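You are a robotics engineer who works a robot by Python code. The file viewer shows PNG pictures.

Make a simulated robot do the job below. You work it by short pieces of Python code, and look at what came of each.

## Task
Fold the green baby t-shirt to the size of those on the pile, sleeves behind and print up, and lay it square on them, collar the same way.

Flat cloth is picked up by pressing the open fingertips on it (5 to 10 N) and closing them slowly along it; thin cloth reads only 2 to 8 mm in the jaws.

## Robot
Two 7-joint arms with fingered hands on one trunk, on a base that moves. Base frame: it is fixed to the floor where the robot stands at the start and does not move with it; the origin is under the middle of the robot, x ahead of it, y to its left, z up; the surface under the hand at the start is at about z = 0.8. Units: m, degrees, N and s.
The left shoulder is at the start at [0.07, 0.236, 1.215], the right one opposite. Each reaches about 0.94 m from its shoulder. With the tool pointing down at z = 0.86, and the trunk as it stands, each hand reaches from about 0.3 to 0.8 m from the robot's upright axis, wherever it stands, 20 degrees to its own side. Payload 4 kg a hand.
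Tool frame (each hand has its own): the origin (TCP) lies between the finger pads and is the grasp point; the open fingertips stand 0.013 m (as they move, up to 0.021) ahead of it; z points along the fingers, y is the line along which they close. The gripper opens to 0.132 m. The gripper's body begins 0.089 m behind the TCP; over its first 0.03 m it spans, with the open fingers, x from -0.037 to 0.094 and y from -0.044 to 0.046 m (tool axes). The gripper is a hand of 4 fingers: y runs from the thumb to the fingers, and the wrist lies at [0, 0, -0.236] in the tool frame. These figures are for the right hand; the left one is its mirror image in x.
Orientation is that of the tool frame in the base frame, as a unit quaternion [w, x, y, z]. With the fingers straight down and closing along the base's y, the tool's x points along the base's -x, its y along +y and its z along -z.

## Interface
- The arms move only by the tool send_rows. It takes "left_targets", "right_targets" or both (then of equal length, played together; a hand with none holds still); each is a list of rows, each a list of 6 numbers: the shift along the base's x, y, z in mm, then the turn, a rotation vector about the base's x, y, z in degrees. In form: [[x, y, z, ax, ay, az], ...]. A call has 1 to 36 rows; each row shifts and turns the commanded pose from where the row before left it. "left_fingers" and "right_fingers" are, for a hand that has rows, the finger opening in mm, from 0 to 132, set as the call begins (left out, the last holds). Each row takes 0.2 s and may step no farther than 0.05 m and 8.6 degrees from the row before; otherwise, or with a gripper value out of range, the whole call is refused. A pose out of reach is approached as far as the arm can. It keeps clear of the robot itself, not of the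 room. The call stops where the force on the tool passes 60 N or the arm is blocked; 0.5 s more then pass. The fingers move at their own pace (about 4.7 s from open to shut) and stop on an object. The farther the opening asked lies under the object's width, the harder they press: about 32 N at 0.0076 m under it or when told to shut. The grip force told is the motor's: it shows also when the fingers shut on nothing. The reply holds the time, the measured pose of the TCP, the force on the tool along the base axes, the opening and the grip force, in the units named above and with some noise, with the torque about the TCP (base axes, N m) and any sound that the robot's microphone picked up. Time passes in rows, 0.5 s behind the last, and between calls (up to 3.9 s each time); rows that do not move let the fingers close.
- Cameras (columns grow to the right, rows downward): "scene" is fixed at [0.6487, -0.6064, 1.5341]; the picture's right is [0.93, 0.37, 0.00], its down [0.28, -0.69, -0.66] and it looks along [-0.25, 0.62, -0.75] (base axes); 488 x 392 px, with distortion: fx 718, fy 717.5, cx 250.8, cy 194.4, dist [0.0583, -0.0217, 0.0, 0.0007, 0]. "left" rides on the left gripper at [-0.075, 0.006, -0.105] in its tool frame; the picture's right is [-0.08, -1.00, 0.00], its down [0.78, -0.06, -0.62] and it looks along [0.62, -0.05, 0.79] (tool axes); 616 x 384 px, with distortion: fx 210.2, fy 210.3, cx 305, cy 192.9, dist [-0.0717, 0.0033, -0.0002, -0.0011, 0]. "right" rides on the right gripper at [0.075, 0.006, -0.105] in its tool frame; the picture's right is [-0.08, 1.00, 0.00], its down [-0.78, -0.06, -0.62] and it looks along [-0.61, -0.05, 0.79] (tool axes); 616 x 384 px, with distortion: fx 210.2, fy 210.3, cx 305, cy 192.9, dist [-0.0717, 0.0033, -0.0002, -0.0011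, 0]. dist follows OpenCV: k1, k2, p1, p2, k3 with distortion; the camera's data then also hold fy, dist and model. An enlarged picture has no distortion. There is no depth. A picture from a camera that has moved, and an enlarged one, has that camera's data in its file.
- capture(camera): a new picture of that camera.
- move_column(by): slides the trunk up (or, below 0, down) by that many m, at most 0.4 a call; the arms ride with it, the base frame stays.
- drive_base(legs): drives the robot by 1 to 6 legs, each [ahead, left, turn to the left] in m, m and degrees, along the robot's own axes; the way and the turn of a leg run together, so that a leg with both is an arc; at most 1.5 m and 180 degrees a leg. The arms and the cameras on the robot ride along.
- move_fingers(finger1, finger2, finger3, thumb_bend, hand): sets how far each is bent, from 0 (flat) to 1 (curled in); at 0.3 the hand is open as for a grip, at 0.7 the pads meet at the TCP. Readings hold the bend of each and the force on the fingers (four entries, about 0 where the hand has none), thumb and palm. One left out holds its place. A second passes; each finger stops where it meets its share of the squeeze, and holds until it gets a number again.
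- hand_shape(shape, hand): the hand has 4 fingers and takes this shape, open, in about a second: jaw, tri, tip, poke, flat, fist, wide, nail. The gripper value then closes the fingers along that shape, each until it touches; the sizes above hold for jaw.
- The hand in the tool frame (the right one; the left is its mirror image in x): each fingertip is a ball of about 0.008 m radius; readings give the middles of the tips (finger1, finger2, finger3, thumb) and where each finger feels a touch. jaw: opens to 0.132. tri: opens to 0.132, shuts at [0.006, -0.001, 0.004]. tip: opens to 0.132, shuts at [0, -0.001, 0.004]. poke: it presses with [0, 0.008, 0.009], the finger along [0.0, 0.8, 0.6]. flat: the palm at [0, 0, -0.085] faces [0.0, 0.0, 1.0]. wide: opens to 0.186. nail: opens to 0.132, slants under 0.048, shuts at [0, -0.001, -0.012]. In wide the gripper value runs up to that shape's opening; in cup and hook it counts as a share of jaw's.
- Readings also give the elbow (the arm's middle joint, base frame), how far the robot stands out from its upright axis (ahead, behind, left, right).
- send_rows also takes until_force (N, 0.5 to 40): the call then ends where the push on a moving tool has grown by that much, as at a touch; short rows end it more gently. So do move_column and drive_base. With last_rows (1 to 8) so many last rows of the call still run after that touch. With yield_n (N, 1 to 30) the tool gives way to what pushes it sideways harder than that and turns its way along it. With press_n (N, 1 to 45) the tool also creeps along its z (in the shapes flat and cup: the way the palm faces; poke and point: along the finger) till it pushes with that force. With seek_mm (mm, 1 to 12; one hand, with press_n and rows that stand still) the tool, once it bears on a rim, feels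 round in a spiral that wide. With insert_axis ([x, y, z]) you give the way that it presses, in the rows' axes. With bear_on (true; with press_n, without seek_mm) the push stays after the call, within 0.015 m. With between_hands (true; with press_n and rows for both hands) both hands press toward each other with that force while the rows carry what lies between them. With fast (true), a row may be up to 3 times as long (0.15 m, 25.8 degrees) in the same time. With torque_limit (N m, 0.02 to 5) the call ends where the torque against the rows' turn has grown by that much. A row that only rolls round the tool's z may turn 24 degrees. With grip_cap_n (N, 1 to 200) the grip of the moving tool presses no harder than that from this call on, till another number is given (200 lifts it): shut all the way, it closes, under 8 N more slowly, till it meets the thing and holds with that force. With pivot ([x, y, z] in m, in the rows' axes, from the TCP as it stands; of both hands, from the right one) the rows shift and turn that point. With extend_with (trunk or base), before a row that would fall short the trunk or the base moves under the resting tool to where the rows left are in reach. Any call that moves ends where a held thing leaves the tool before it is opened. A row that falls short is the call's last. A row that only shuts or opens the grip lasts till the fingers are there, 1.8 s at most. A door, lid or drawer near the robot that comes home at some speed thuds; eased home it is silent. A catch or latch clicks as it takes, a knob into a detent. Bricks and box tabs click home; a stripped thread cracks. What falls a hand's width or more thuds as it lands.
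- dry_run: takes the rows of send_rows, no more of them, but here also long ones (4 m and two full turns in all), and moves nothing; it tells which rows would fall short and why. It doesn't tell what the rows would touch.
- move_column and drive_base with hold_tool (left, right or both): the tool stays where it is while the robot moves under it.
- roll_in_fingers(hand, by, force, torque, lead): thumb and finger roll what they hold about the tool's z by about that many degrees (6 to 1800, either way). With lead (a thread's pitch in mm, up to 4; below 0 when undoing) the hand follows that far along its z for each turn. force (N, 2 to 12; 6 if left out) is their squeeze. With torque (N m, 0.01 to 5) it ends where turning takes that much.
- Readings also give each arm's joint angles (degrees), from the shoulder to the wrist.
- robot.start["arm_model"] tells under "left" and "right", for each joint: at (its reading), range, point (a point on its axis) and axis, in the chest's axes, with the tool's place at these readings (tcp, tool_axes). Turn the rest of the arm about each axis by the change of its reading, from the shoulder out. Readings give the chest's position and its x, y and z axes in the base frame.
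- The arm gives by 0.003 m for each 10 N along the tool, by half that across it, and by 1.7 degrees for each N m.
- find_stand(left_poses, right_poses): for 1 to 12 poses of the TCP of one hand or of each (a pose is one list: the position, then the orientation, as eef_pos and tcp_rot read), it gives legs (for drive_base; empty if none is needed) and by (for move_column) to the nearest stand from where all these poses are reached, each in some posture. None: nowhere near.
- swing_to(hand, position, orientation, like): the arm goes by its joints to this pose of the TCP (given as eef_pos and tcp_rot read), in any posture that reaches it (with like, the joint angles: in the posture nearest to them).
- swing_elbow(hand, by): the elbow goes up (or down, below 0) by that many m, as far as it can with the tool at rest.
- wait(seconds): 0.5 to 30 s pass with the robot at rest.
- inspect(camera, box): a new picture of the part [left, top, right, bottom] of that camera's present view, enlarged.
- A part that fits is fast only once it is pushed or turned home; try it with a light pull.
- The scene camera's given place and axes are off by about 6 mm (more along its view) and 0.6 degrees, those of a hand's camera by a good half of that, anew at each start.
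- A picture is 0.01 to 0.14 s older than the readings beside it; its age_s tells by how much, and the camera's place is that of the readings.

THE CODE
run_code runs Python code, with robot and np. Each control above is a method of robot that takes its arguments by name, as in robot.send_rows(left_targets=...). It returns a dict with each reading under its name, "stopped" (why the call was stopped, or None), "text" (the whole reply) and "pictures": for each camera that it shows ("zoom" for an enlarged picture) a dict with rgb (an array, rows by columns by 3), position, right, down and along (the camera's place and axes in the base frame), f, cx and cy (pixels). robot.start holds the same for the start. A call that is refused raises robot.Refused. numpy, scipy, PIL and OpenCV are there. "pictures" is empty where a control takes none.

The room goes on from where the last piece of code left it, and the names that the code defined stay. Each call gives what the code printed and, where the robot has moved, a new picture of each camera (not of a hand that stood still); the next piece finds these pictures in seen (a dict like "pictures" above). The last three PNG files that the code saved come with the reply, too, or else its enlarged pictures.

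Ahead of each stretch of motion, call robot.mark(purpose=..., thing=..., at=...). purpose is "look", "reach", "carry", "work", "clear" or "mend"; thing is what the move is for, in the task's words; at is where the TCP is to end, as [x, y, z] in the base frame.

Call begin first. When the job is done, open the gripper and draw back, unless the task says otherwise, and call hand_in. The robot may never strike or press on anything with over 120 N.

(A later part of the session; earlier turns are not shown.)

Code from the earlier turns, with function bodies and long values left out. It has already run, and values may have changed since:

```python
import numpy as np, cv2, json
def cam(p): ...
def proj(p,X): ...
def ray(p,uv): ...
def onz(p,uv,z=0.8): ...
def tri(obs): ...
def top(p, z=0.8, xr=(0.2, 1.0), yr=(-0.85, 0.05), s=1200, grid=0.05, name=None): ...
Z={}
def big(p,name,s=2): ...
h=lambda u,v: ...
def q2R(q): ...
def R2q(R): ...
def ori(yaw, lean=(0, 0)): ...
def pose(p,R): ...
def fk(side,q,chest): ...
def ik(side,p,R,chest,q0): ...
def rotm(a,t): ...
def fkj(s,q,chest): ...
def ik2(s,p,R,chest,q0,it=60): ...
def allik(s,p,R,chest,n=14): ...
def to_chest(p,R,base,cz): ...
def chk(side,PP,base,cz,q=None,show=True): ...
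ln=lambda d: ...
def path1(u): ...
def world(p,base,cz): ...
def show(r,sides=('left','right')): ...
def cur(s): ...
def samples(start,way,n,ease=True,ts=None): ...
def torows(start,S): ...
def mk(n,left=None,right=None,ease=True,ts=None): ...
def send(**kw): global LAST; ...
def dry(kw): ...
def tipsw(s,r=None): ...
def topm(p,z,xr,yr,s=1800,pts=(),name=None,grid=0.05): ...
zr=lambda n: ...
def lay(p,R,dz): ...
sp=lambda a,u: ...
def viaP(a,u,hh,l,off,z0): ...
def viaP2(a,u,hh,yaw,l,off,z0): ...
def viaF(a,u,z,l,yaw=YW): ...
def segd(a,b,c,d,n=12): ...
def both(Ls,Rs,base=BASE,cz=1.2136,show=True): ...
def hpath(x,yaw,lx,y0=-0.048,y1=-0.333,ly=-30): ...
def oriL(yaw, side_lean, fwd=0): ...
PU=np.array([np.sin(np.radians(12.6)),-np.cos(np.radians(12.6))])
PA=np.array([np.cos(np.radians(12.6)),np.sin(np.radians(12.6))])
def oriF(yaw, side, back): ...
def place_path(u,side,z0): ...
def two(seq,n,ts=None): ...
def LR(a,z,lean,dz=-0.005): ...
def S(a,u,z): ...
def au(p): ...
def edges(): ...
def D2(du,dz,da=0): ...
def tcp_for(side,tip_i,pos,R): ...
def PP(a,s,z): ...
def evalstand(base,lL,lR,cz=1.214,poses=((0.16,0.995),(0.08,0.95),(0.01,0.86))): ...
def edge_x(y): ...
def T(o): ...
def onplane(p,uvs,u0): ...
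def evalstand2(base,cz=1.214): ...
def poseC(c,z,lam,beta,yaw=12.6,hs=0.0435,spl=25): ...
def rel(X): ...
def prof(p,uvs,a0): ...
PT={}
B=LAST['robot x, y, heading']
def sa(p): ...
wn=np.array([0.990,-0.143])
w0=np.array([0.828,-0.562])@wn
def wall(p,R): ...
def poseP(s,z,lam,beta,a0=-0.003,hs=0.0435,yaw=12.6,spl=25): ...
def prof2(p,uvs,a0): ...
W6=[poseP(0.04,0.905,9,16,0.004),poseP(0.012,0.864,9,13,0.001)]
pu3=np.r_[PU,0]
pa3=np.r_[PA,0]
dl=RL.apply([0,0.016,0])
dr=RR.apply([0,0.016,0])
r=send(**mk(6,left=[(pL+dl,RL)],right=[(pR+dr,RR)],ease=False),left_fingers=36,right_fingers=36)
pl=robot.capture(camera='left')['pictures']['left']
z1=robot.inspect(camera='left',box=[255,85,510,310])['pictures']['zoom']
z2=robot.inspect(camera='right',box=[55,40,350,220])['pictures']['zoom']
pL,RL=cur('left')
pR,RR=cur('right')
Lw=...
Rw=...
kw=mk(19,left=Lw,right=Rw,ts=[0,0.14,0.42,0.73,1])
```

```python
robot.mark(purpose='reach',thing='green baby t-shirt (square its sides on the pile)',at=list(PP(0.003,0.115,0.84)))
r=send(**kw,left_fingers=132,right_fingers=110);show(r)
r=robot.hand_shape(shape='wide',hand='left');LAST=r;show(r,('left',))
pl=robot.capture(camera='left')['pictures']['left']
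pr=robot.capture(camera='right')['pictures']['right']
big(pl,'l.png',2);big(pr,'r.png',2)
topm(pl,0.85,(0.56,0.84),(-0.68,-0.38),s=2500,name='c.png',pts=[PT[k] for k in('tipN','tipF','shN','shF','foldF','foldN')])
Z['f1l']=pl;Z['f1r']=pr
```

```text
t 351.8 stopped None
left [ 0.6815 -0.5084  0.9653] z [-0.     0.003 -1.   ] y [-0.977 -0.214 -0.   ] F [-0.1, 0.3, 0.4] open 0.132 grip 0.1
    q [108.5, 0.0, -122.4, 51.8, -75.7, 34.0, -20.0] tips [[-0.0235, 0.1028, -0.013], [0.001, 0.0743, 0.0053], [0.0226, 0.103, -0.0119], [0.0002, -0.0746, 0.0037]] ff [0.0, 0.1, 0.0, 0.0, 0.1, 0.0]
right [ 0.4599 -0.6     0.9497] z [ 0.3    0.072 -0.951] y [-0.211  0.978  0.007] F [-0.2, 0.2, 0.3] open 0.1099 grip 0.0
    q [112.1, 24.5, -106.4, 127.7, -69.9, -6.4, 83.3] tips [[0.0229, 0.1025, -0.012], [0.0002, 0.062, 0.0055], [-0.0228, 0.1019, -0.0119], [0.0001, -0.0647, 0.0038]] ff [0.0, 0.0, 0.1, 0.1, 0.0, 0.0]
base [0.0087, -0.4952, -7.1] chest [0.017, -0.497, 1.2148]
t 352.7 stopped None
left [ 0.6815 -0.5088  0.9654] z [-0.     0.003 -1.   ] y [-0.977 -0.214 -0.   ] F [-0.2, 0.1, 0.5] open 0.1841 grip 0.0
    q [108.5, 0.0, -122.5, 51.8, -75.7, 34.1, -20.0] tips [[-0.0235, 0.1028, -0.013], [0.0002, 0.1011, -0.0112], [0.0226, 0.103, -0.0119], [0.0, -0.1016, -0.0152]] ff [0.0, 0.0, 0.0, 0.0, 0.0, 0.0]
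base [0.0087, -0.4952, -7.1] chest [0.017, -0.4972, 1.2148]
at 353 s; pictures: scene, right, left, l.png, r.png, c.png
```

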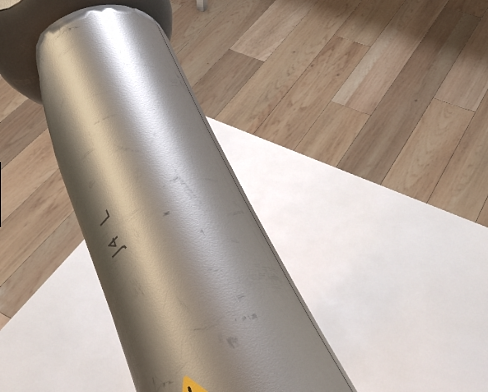

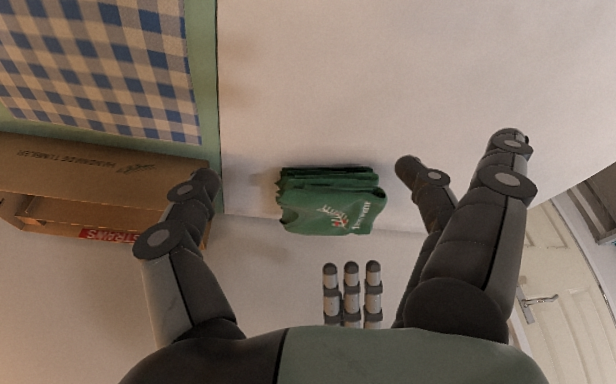

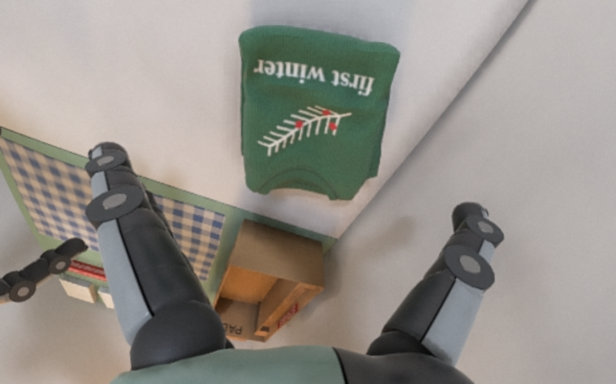

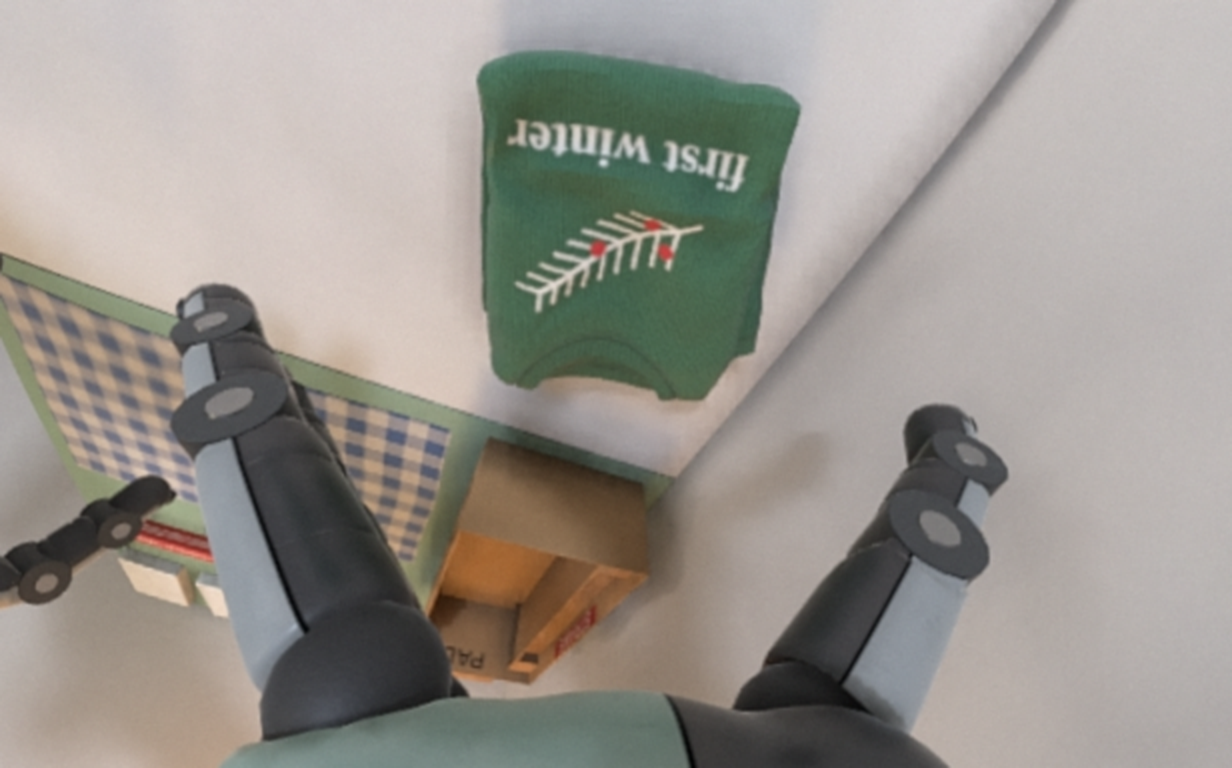

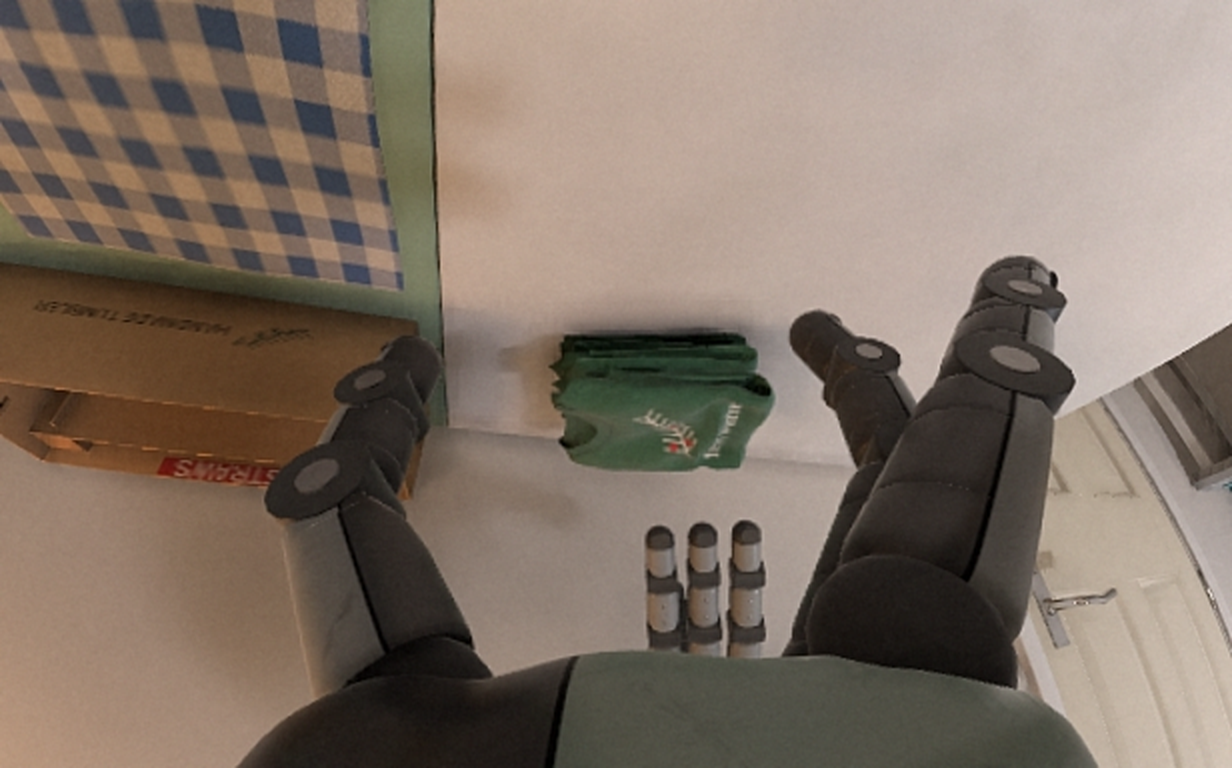

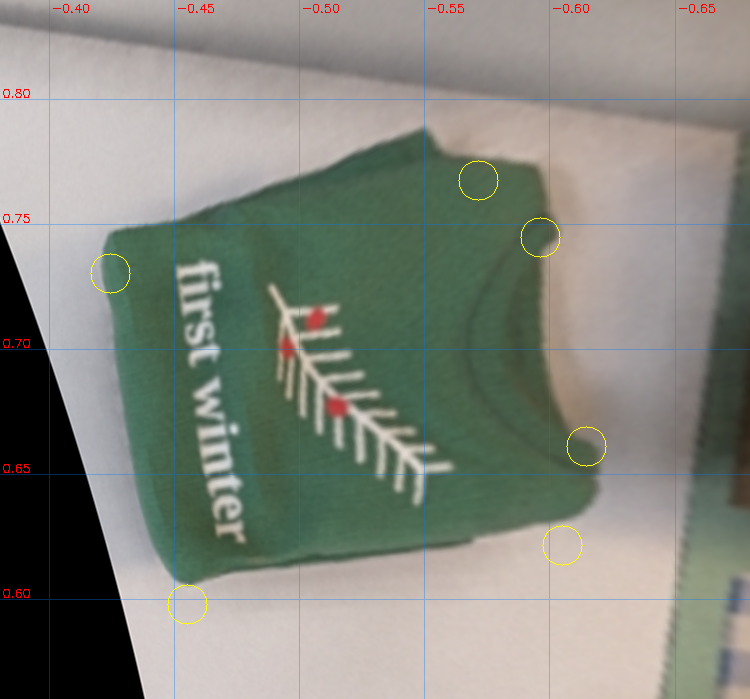

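```python
z1=robot.inspect(camera='left',box=[190,15,450,215])['pictures']['zoom'];big(z1,'a.png',2)
z2=robot.inspect(camera='right',box=[262,155,402,245])['pictures']['zoom'];big(z2,'b.png',2)
Z['f1lz']=z1;Z['f1rz']=z2
print(z1['position'],z2['position'])
```

```text
[ 0.6608 -0.4379  1.0698] [ 0.358  -0.6166  1.0254]
at 353 s; pictures: a.png, b.png
```

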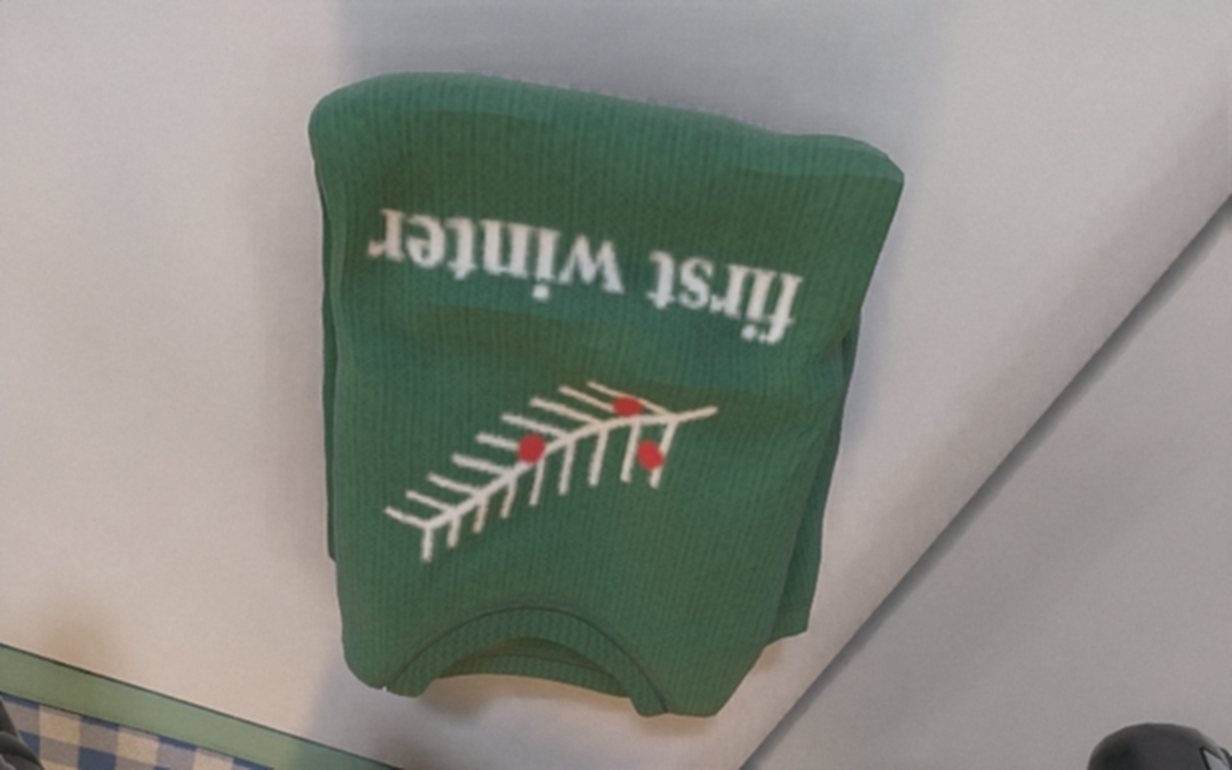

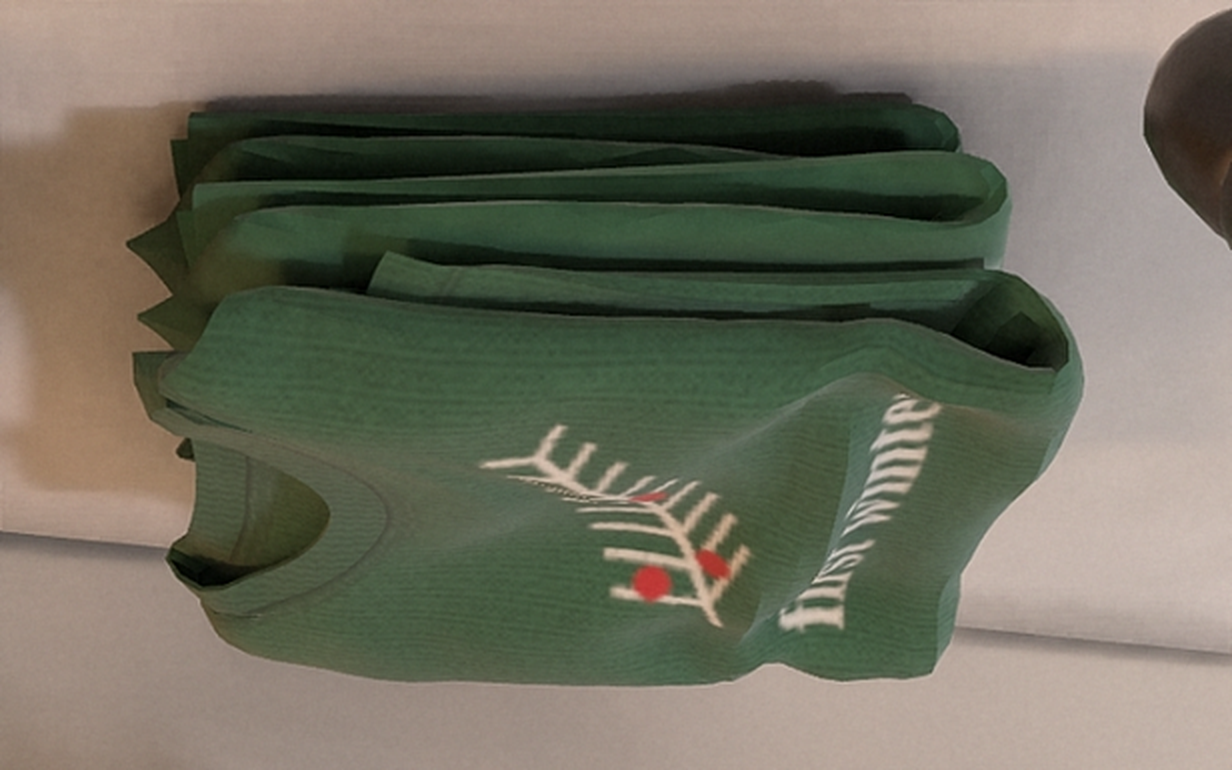

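```python
for nm,a,b in [('dot1',(651,455),(652,583)),('dot2',(627,406),(712,564)),('dot3',(531,449),(650,498)),('stem',(716,410),(720,625)),('twigend',(387,511),(557,427)),('twigtip',(426,560),(482,466)),('f',(800,277),(843,626)),('neck',(530,607),(388,520)),('hemN',(331,557),(386,252)),('foldN',(311,125),(1058,368)),('foldF',(903,178),(935,670)),('tipF',(640,713),(166,552)),('tipN',(415,695),(134,353)),('shN',(350,665),(225,297))]:
    X,e=tri([(z1,[h(*a)]),(z2,[h(*b)])]);print(nm,sa(X),X[2].round(3),e)
print('wall foot',onz(z1,[h(1232,200),h(740,768)],0.80).round(3))
for z in(0.835,0.845): print(z,'hem far',sa(onz(z1,[h(808,630),h(828,490),h(858,330)],z)).tolist(),'near',sa(onz(z1,[h(331,557),h(324,400),h(322,230)],z)).tolist())
print('top far edge',sa(onz(z1,[h(716,714),h(765,645),h(800,510),h(835,370),h(865,300)],0.858)).tolist())
print('top near edge',sa(onz(z1,[h(345,655),h(336,500),h(338,330),h(325,200)],0.85)).tolist())
print('pile near corners by R',sa(onz(z2,[h(194,185),h(1005,185)],0.82)).tolist(),'tips',sa(onz(z2,[h(138,318)],0.824)).tolist())
```

```text
dot1 [0.03  0.076] 0.854 [0.0022, 0.0022]
dot2 [0.021 0.062] 0.854 [0.0018, 0.0018]
dot3 [-0.005  0.077] 0.851 [0.0023, 0.0023]
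stem [0.046 0.06 ] 0.858 [0.0024, 0.0024]
twigend [-0.048  0.097] 0.857 [0.0022, 0.0022]
twigtip [-0.037  0.112] 0.859 [0.0026, 0.0026]
f [0.062 0.028] 0.853 [0.0013, 0.0013]
neck [-0.003  0.133] 0.851 [0.0021, 0.0021]
hemN [-0.075  0.127] 0.833 [0.0027, 0.0027]
foldN [-0.059  0.005] 0.857 [0.0007, 0.0007]
foldF [0.079 0.005] 0.859 [0.0017, 0.0017]
tipF [0.046 0.191] 0.832 [0.0034, 0.0034]
tipN [-0.047  0.182] 0.836 [0.0057, 0.0057]
shN [-0.07   0.162] 0.842 [0.0079, 0.0079]
wall foot [[ 0.867 -0.397  0.8  ]
 [ 0.827 -0.66   0.8  ]]
0.835 hem far [[0.104, 0.148], [0.095, 0.092], [0.089, 0.044]] near [[-0.074, 0.129], [-0.07, 0.075], [-0.065, 0.029]]
0.845 hem far [[0.1, 0.141], [0.091, 0.089], [0.085, 0.042]] near [[-0.071, 0.124], [-0.067, 0.071], [-0.062, 0.028]]
top far edge [[0.07, 0.173], [0.08, 0.141], [0.079, 0.09], [0.077, 0.05], [0.079, 0.032]]
top near edge [[-0.069, 0.161], [-0.065, 0.101], [-0.059, 0.051], [-0.059, 0.021]]
pile near corners by R [[-0.084, 0.16], [-0.066, 0.007]] tips [[-0.048, 0.177]]
at 353 s; pictures: none, as the robot has not moved
```

```python
Rw_=oriL(102.6,0,0)
Lw=[(PP(0.011,0.112,0.89),Rw_),(PP(0.013,0.12,0.852),Rw_)]
print([wall(*w) for w in Lw], w0-PP(0.013+0.114,0.12,0)[:2]@wn)
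kw=mk(8,left=Lw);dry(kw)
r=send(**kw);show(r,('left',));print(sa(tipsw('left')),tipsw('left')[:,2].round(3))
pl=robot.capture(camera='left')['pictures']['left']
z2=robot.inspect(camera='right',box=[250,150,410,270])['pictures']['zoom'];big(z2,'b.png',2)
big(pl,'l.png',2)
```

```text
[0.064, 0.06] 0.017985536215665787
every row is in reach
left fingertips at the last pose, as now bent (base frame): [[0.598, -0.55, 0.864], [0.605, -0.572, 0.863], [0.608, -0.595, 0.864], [0.802, -0.528, 0.867]]
t 354.9 stopped None
left [ 0.7043 -0.5508  0.8518] z [-0.004 -0.002 -1.   ] y [-0.976 -0.218  0.004] F [-0.4, 0.3, 0.6] open 0.186 grip 0.1
    q [93.0, -15.6, -142.3, 26.3, -62.5, 47.6, -17.6] tips [[-0.0235, 0.1028, -0.013], [-0.0002, 0.0984, -0.0076], [0.0226, 0.103, -0.0119], [0.0002, -0.1019, -0.0157]] ff [0.0, 0.1, 0.0, 0.1, 0.0, 0.0]
base [0.0087, -0.4952, -7.1] chest [0.017, -0.4975, 1.2144]
[[-0.089  0.097]
 [-0.085  0.12 ]
 [-0.09   0.143]
 [ 0.115  0.121]] [0.865 0.86  0.864 0.867]
at 355 s; pictures: scene, left, b.png, l.png
```

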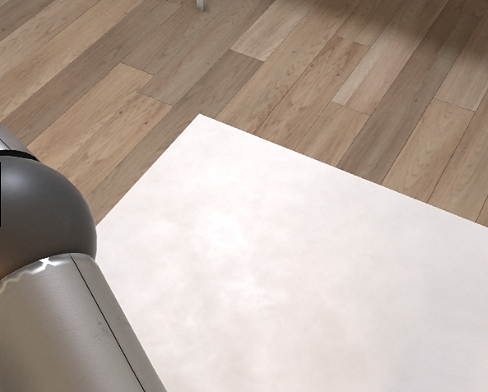

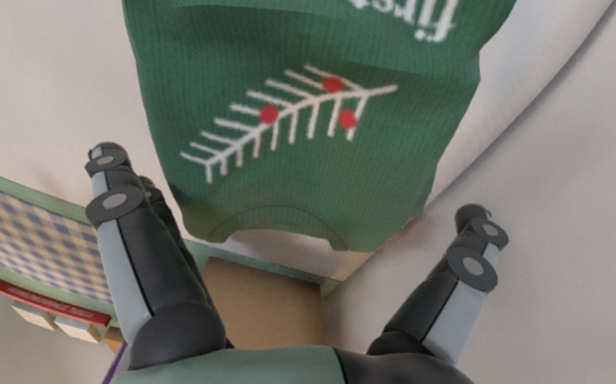

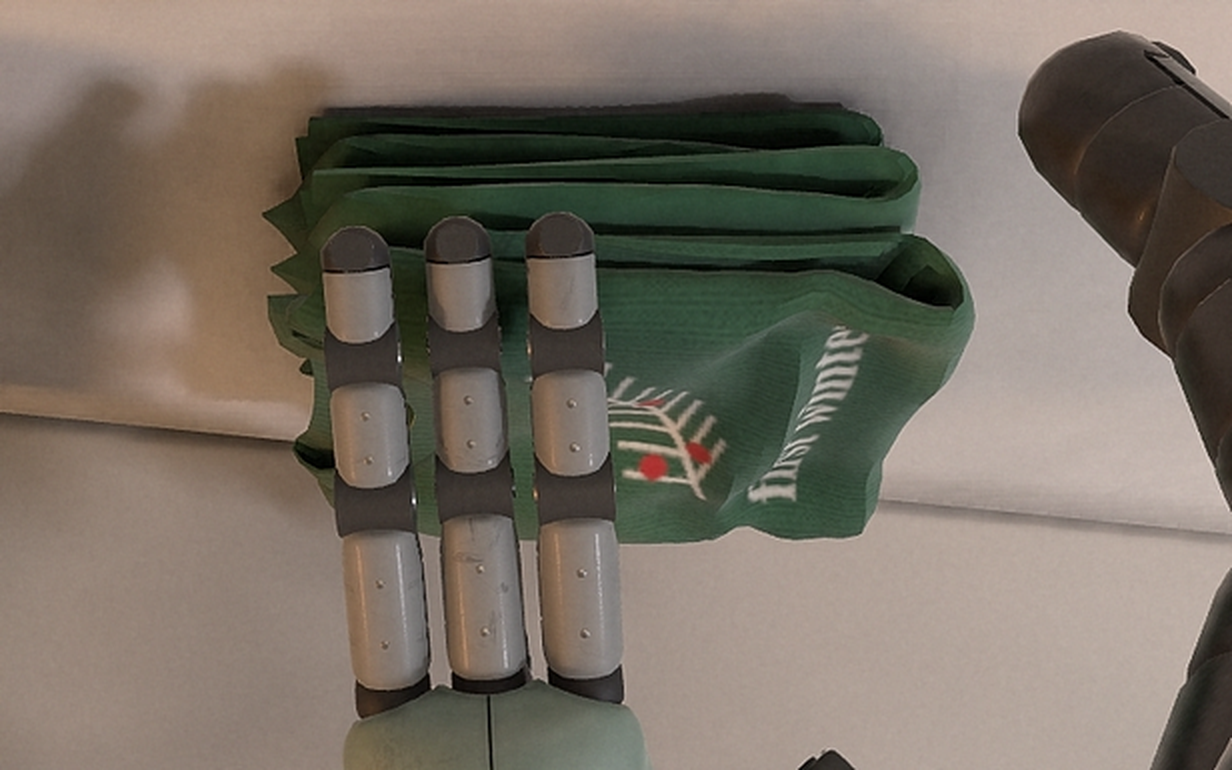

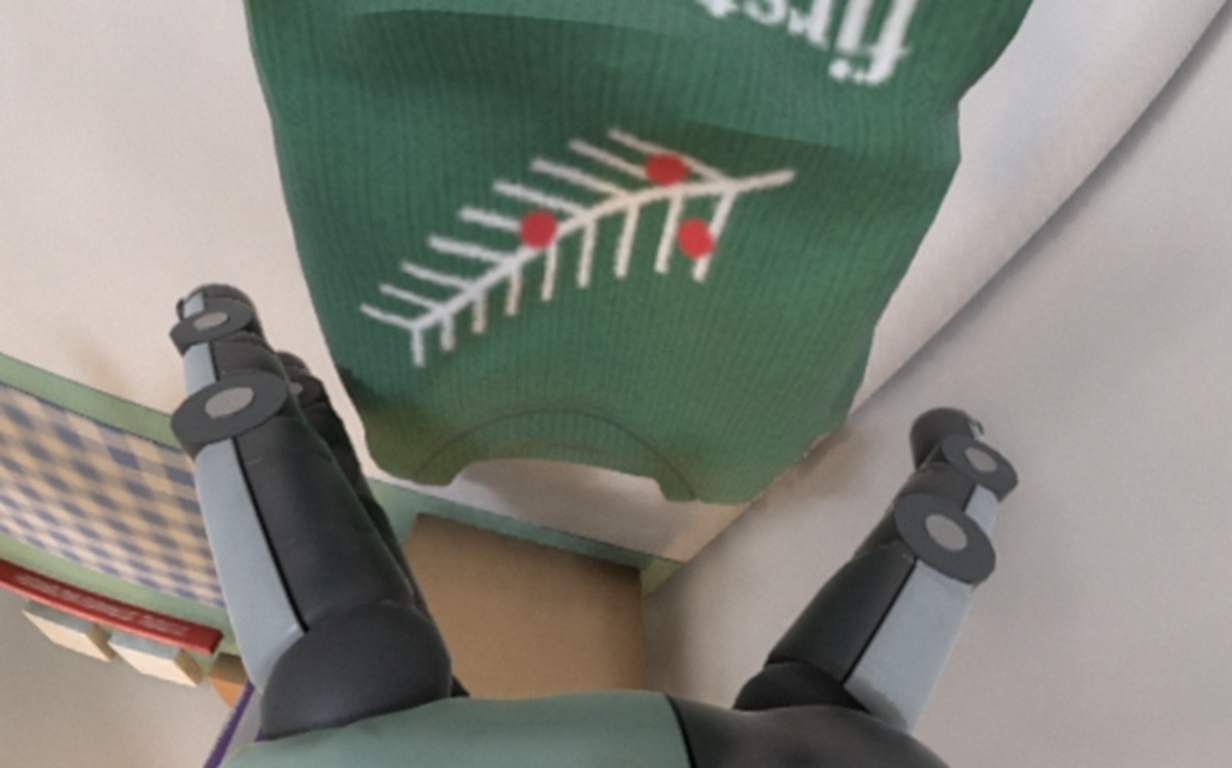

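```python
z3=robot.inspect(camera='left',box=[370,110,520,260])['pictures']['zoom'];big(z3,'a.png',2)
for nm,a,b in [('hem corner',(808,630),(845,428)),('dot1',(651,455),(695,238)),('dot2',(627,406),(664,169)),('dot3',(531,449),(538,229)),('shF',(716,714),(745,502)),('tipF',(640,713),(665,498)),('tipN',(415,695),(447,485)),('twigtip',(426,560),(418,365))]:
    X,e=tri([(z1,[h(*a)]),(pl,[h(*b)])]);print(nm,sa(X),X[2].round(3),e)
```

```text
hem corner [0.094 0.135] 0.857 [0.0007, 0.0007]
dot1 [0.031 0.078] 0.854 [0.0004, 0.0004]
dot2 [0.021 0.064] 0.857 [0.0001, 0.0001]
dot3 [-0.005  0.076] 0.863 [0.0006, 0.0006]
shF [0.068 0.17 ] 0.862 [0.0005, 0.0005]
tipF [0.04  0.174] 0.858 [0.0012, 0.0012]
tipN [-0.042  0.17 ] 0.86 [0.0007, 0.0007]
twigtip [-0.034  0.108] 0.873 [0.0004, 0.0004]
at 355 s; pictures: a.png
```

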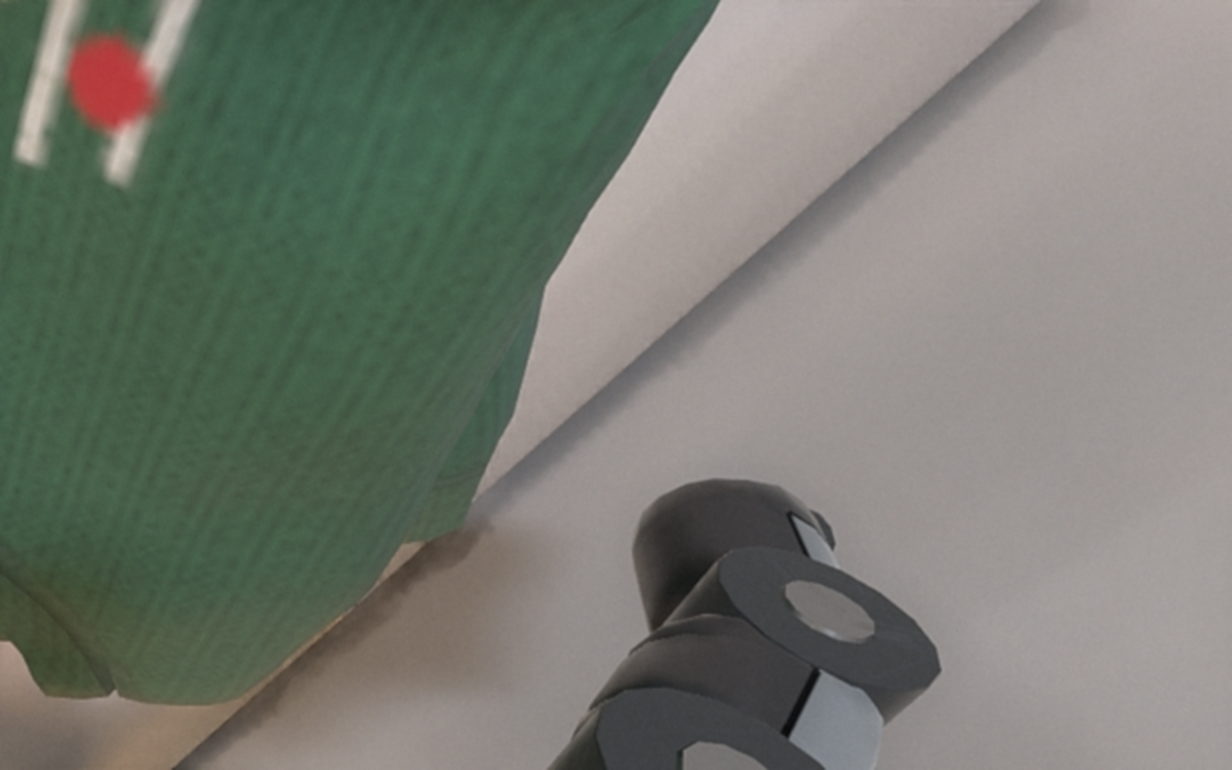

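```python
Rs_=oriL(102.6,-4,0)
kw=mk(3,left=[(PP(0.012,0.121,0.836),Rs_)]);dry(kw)
r=send(**kw)
robot.mark(purpose='work',thing='green baby t-shirt (square its sides on the pile)',at=list(PP(0.001,0.121,0.848)))
r=send(**mk(7,left=[(PP(0.001,0.121,0.849),Rs_)],ease=False),left_fingers=148);show(r,('left',));print(sa(tipsw('left')),tipsw('left')[:,2].round(3))
pl=robot.capture(camera='left')['pictures']['left']
z2=robot.inspect(camera='right',box=[250,150,410,270])['pictures']['zoom'];big(z2,'b.png',2)
big(pl,'l.png',2)
z3=robot.inspect(camera='left',box=[350,100,500,260])['pictures']['zoom'];big(z3,'a.png',2)
```

```text
every row is in reach
left fingertips at the last pose, as now bent (base frame): [[0.596, -0.55, 0.846], [0.606, -0.572, 0.844], [0.606, -0.595, 0.849], [0.801, -0.528, 0.852]]
t 358.0 stopped None
left [ 0.6926 -0.5534  0.8504] z [ 0.019 -0.069 -0.997] y [-0.976 -0.218 -0.003] F [0.6, 0.5, 1.9] open 0.1481 grip 8.9
    q [95.3, -5.4, -124.2, 41.6, -64.7, 30.0, -17.5] tips [[-0.0235, 0.0795, 0.0025], [-0.0003, 0.0775, 0.002], [0.0235, 0.0774, 0.003], [-0.0002, -0.0795, 0.0007]] ff [0.5, 0.1, 0.0, 0.0, 0.1, 0.0]
base [0.0087, -0.4952, -7.1] chest [0.017, -0.4973, 1.2144]
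[[-0.078  0.097]
 [-0.076  0.12 ]
 [-0.076  0.144]
 [ 0.081  0.12 ]] [0.846 0.848 0.849 0.85 ]
at 359 s; pictures: scene, left, b.png, l.png, a.png
```

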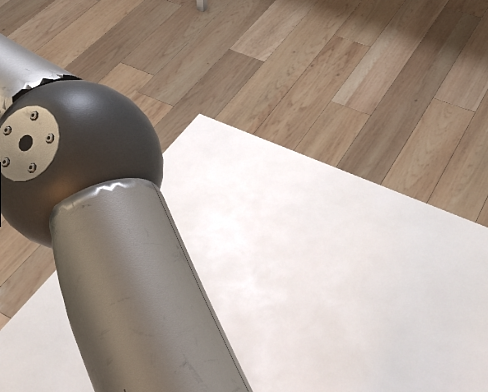

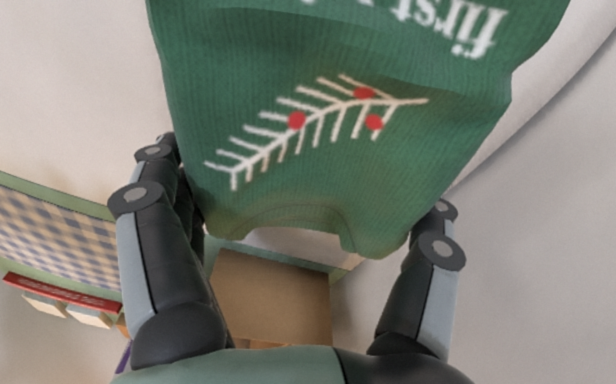

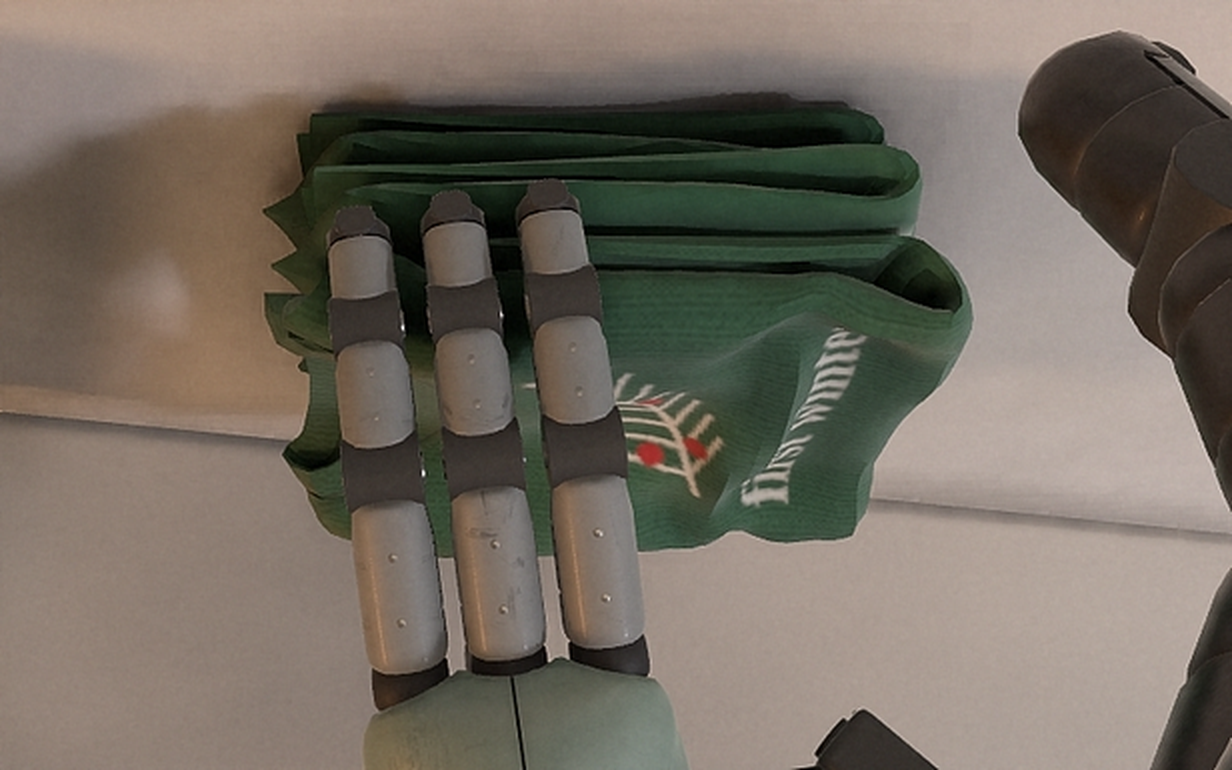

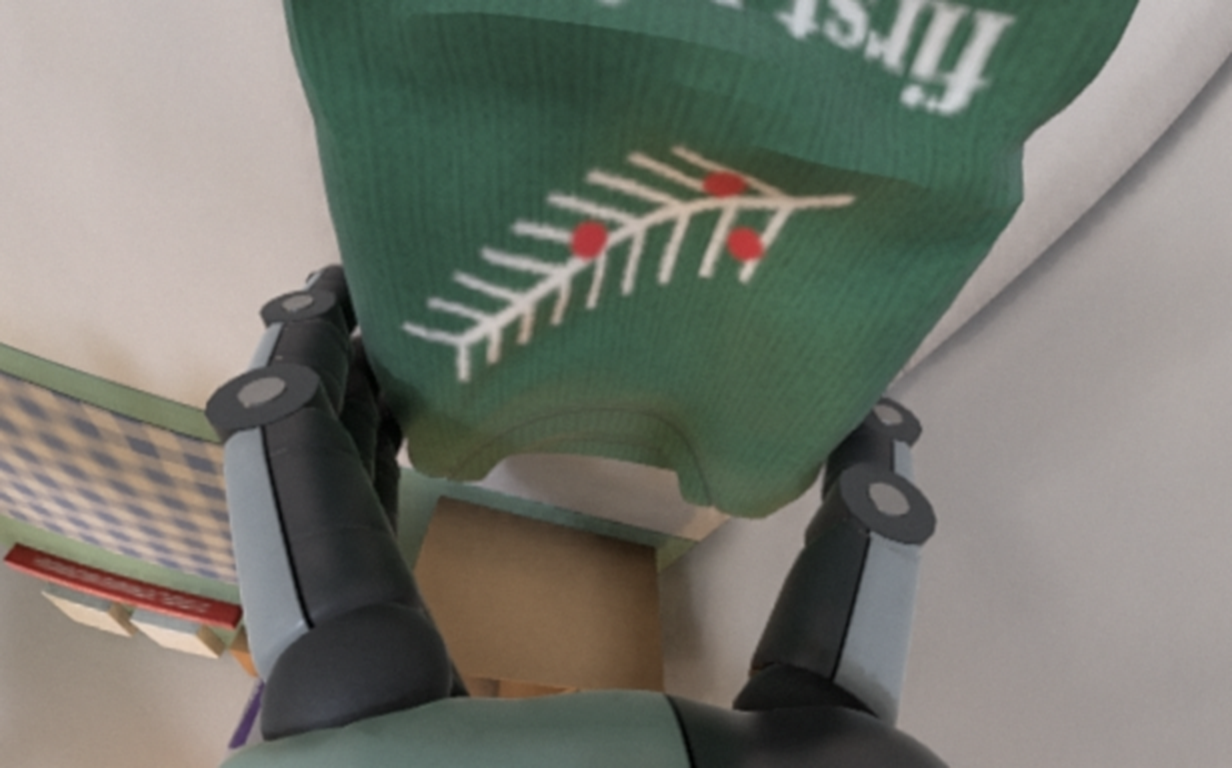

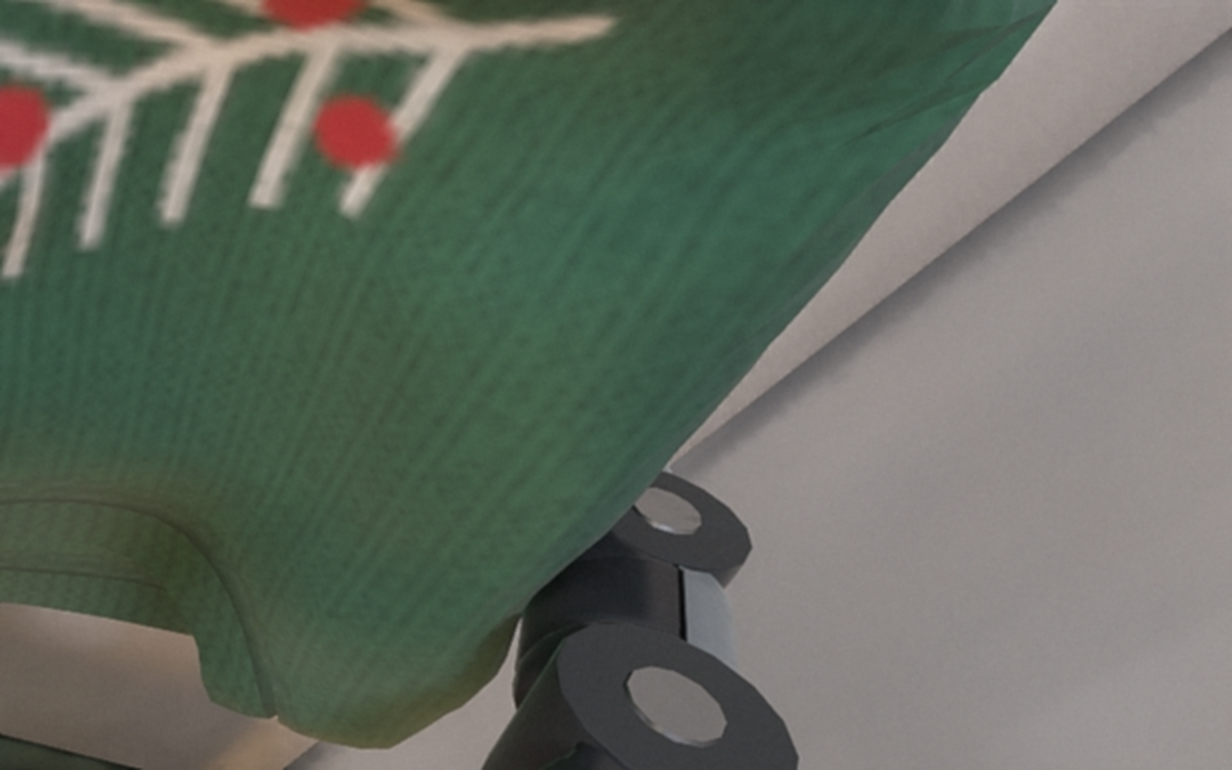

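```python
robot.mark(purpose='clear',thing='green baby t-shirt (let go of its sides)',at=list(PP(0.0,0.085,0.94)))
r=send(**mk(4,left=[(PP(0.003,0.121,0.846),Rs_)],ease=False),left_fingers=178)
r=send(**mk(7,left=[(PP(0.003,0.119,0.885),Rs_),(PP(0.0,0.088,0.945),oriL(102.6,-2,0))]));show(r,('left',))
pl=robot.capture(camera='left')['pictures']['left']
z1=robot.inspect(camera='left',box=[180,10,460,225])['pictures']['zoom'];big(z1,'a.png',2)
z2=robot.inspect(camera='right',box=[262,155,402,245])['pictures']['zoom'];big(z2,'b.png',2)
topm(pl,0.857,(0.56,0.84),(-0.68,-0.38),s=2500,name='c.png',pts=[PT[k]+pa3*0.006 for k in('tipN','tipF','shN','shF','foldF','foldN')])
```

```text
t 361.6 stopped None
left [ 0.684  -0.5212  0.945 ] z [ 0.005 -0.035 -0.999] y [-0.976 -0.218  0.002] F [-0.2, 0.1, 0.4] open 0.1788 grip 0.0
    q [105.9, 0.3, -120.7, 51.3, -73.3, 32.0, -18.6] tips [[-0.0233, 0.0983, -0.009], [0.0005, 0.0978, -0.009], [0.0231, 0.0984, -0.0101], [0.0002, -0.098, -0.0126]] ff [0.1, 0.0, 0.0, 0.0, 0.0, 0.0]
base [0.0087, -0.4952, -7.1] chest [0.0169, -0.4968, 1.2143]
at 362 s; pictures: scene, left, a.png, b.png, c.png
```

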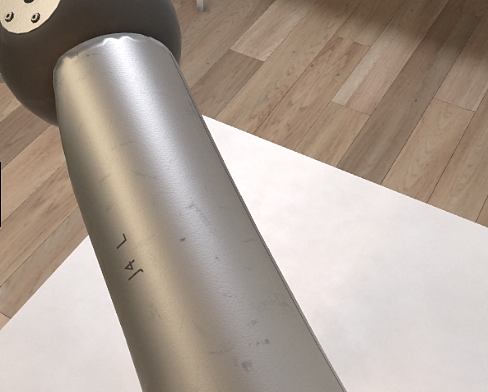

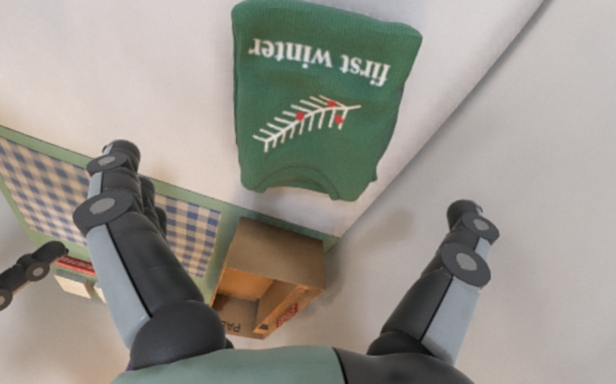

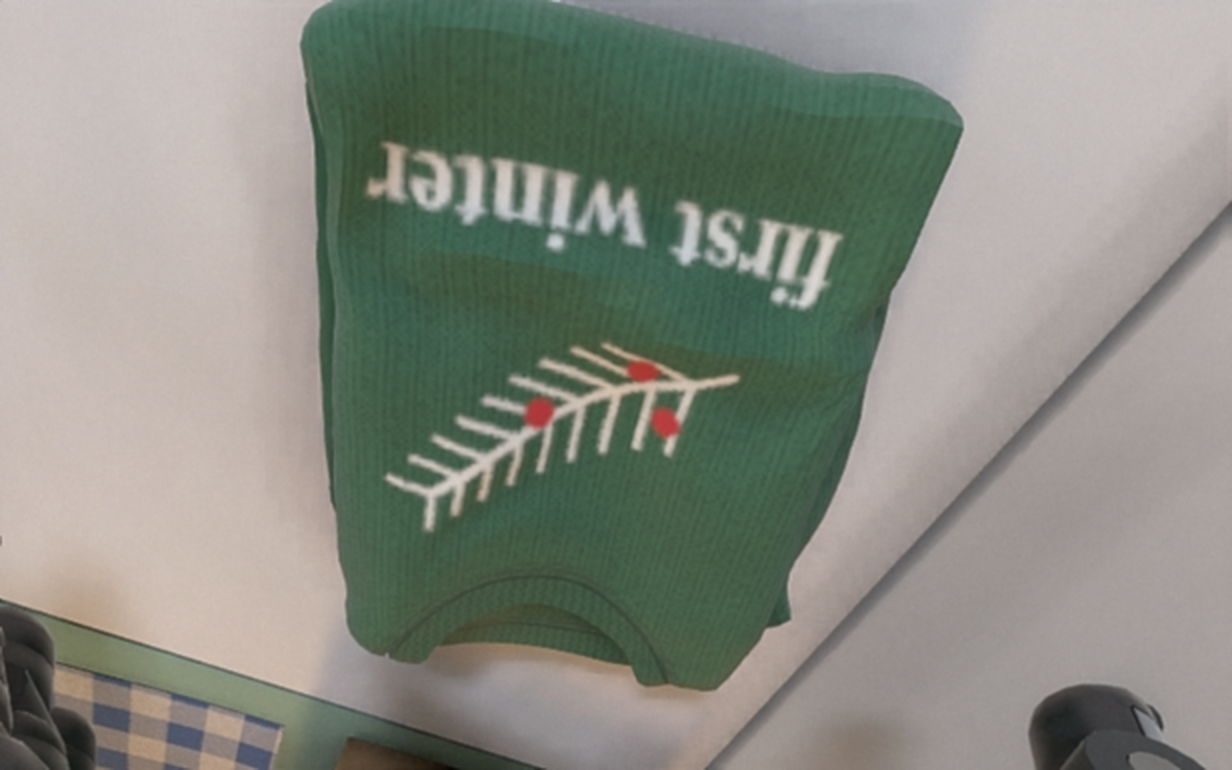

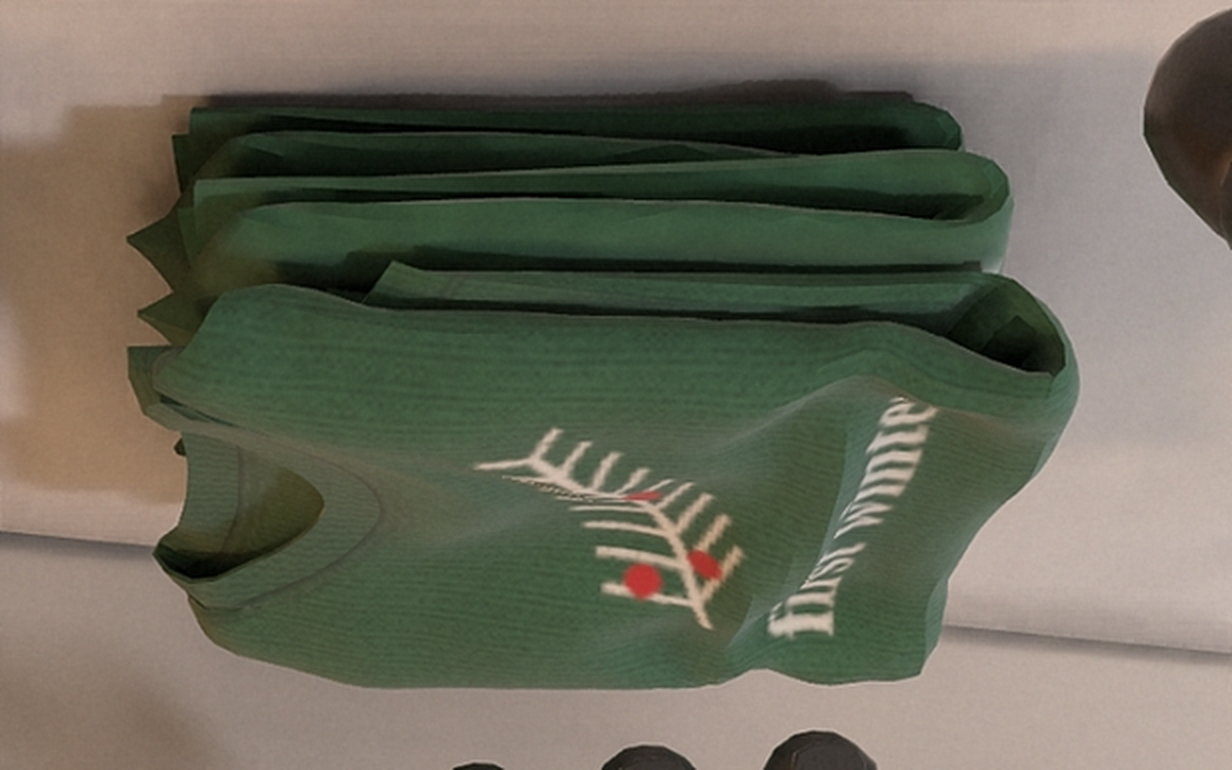

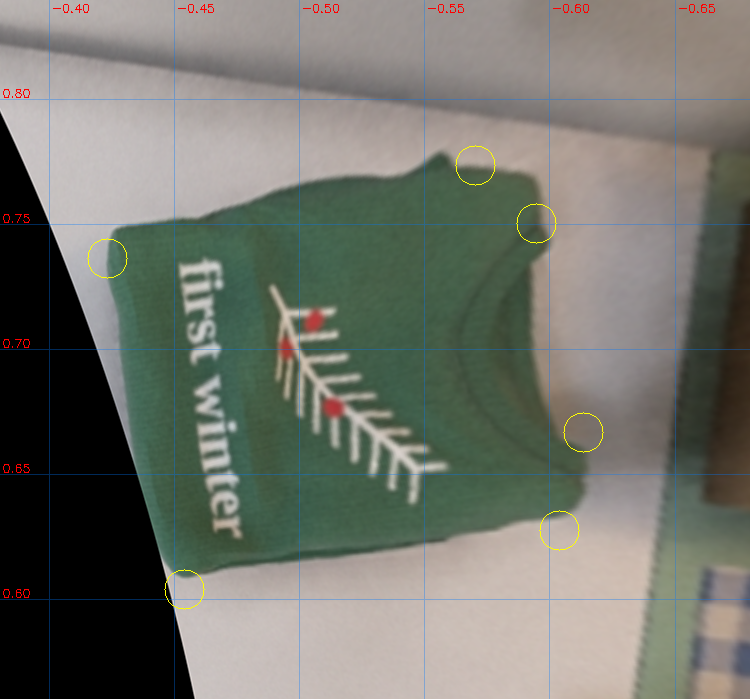

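```python
Rp_=oriL(102.6,-2,0)
robot.mark(purpose='work',thing='green baby t-shirt (pat it flat on the pile)',at=list(PP(0.002,0.10,0.858)))
r=send(**mk(19,left=[(PP(0.002,0.098,0.905),Rp_),(PP(0.002,0.10,0.892),Rp_)],ts=[0,0.6,1],ease=False),left_fingers=66);print(LAST['left_opening'],sa(tipsw('left')).tolist(),tipsw('left')[:,2].round(3))
r=send(**mk(4,left=[(PP(0.002,0.10,0.866),Rp_)]))
r=send(left_targets=zr(8),press_n=6,insert_axis=[0,0,-1]);show(r,('left',));print(sa(tipsw('left')).tolist(),tipsw('left')[:,2].round(3))
z2=robot.inspect(camera='right',box=[262,155,402,245])['pictures']['zoom'];big(z2,'b.png',2)
```

```text
0.0662 [[-0.039, 0.078], [-0.039, 0.101], [-0.039, 0.124], [0.045, 0.101]] [0.886 0.887 0.888 0.887]
t 369.1 stopped None
left [ 0.6889 -0.5327  0.8647] z [ 0.009 -0.03  -0.999] y [-0.975 -0.221 -0.002] F [0.1, -0.5, 5.9] open 0.0662 grip 0.0
    q [97.2, -3.6, -123.7, 44.2, -67.9, 29.5, -18.4] tips [[-0.0232, 0.0414, 0.0051], [0.0001, 0.0405, 0.005], [0.0231, 0.0407, 0.0044], [0.0, -0.0432, 0.0046]] ff [0.1, 0.0, 0.1, 0.0, 0.0, 0.1]
base [0.0087, -0.4952, -7.1] chest [0.0166, -0.4974, 1.2145]
[[-0.039, 0.077], [-0.038, 0.1], [-0.038, 0.123], [0.045, 0.1]] [0.859 0.86  0.861 0.86 ]
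at 370 s; pictures: scene, left, b.png
```

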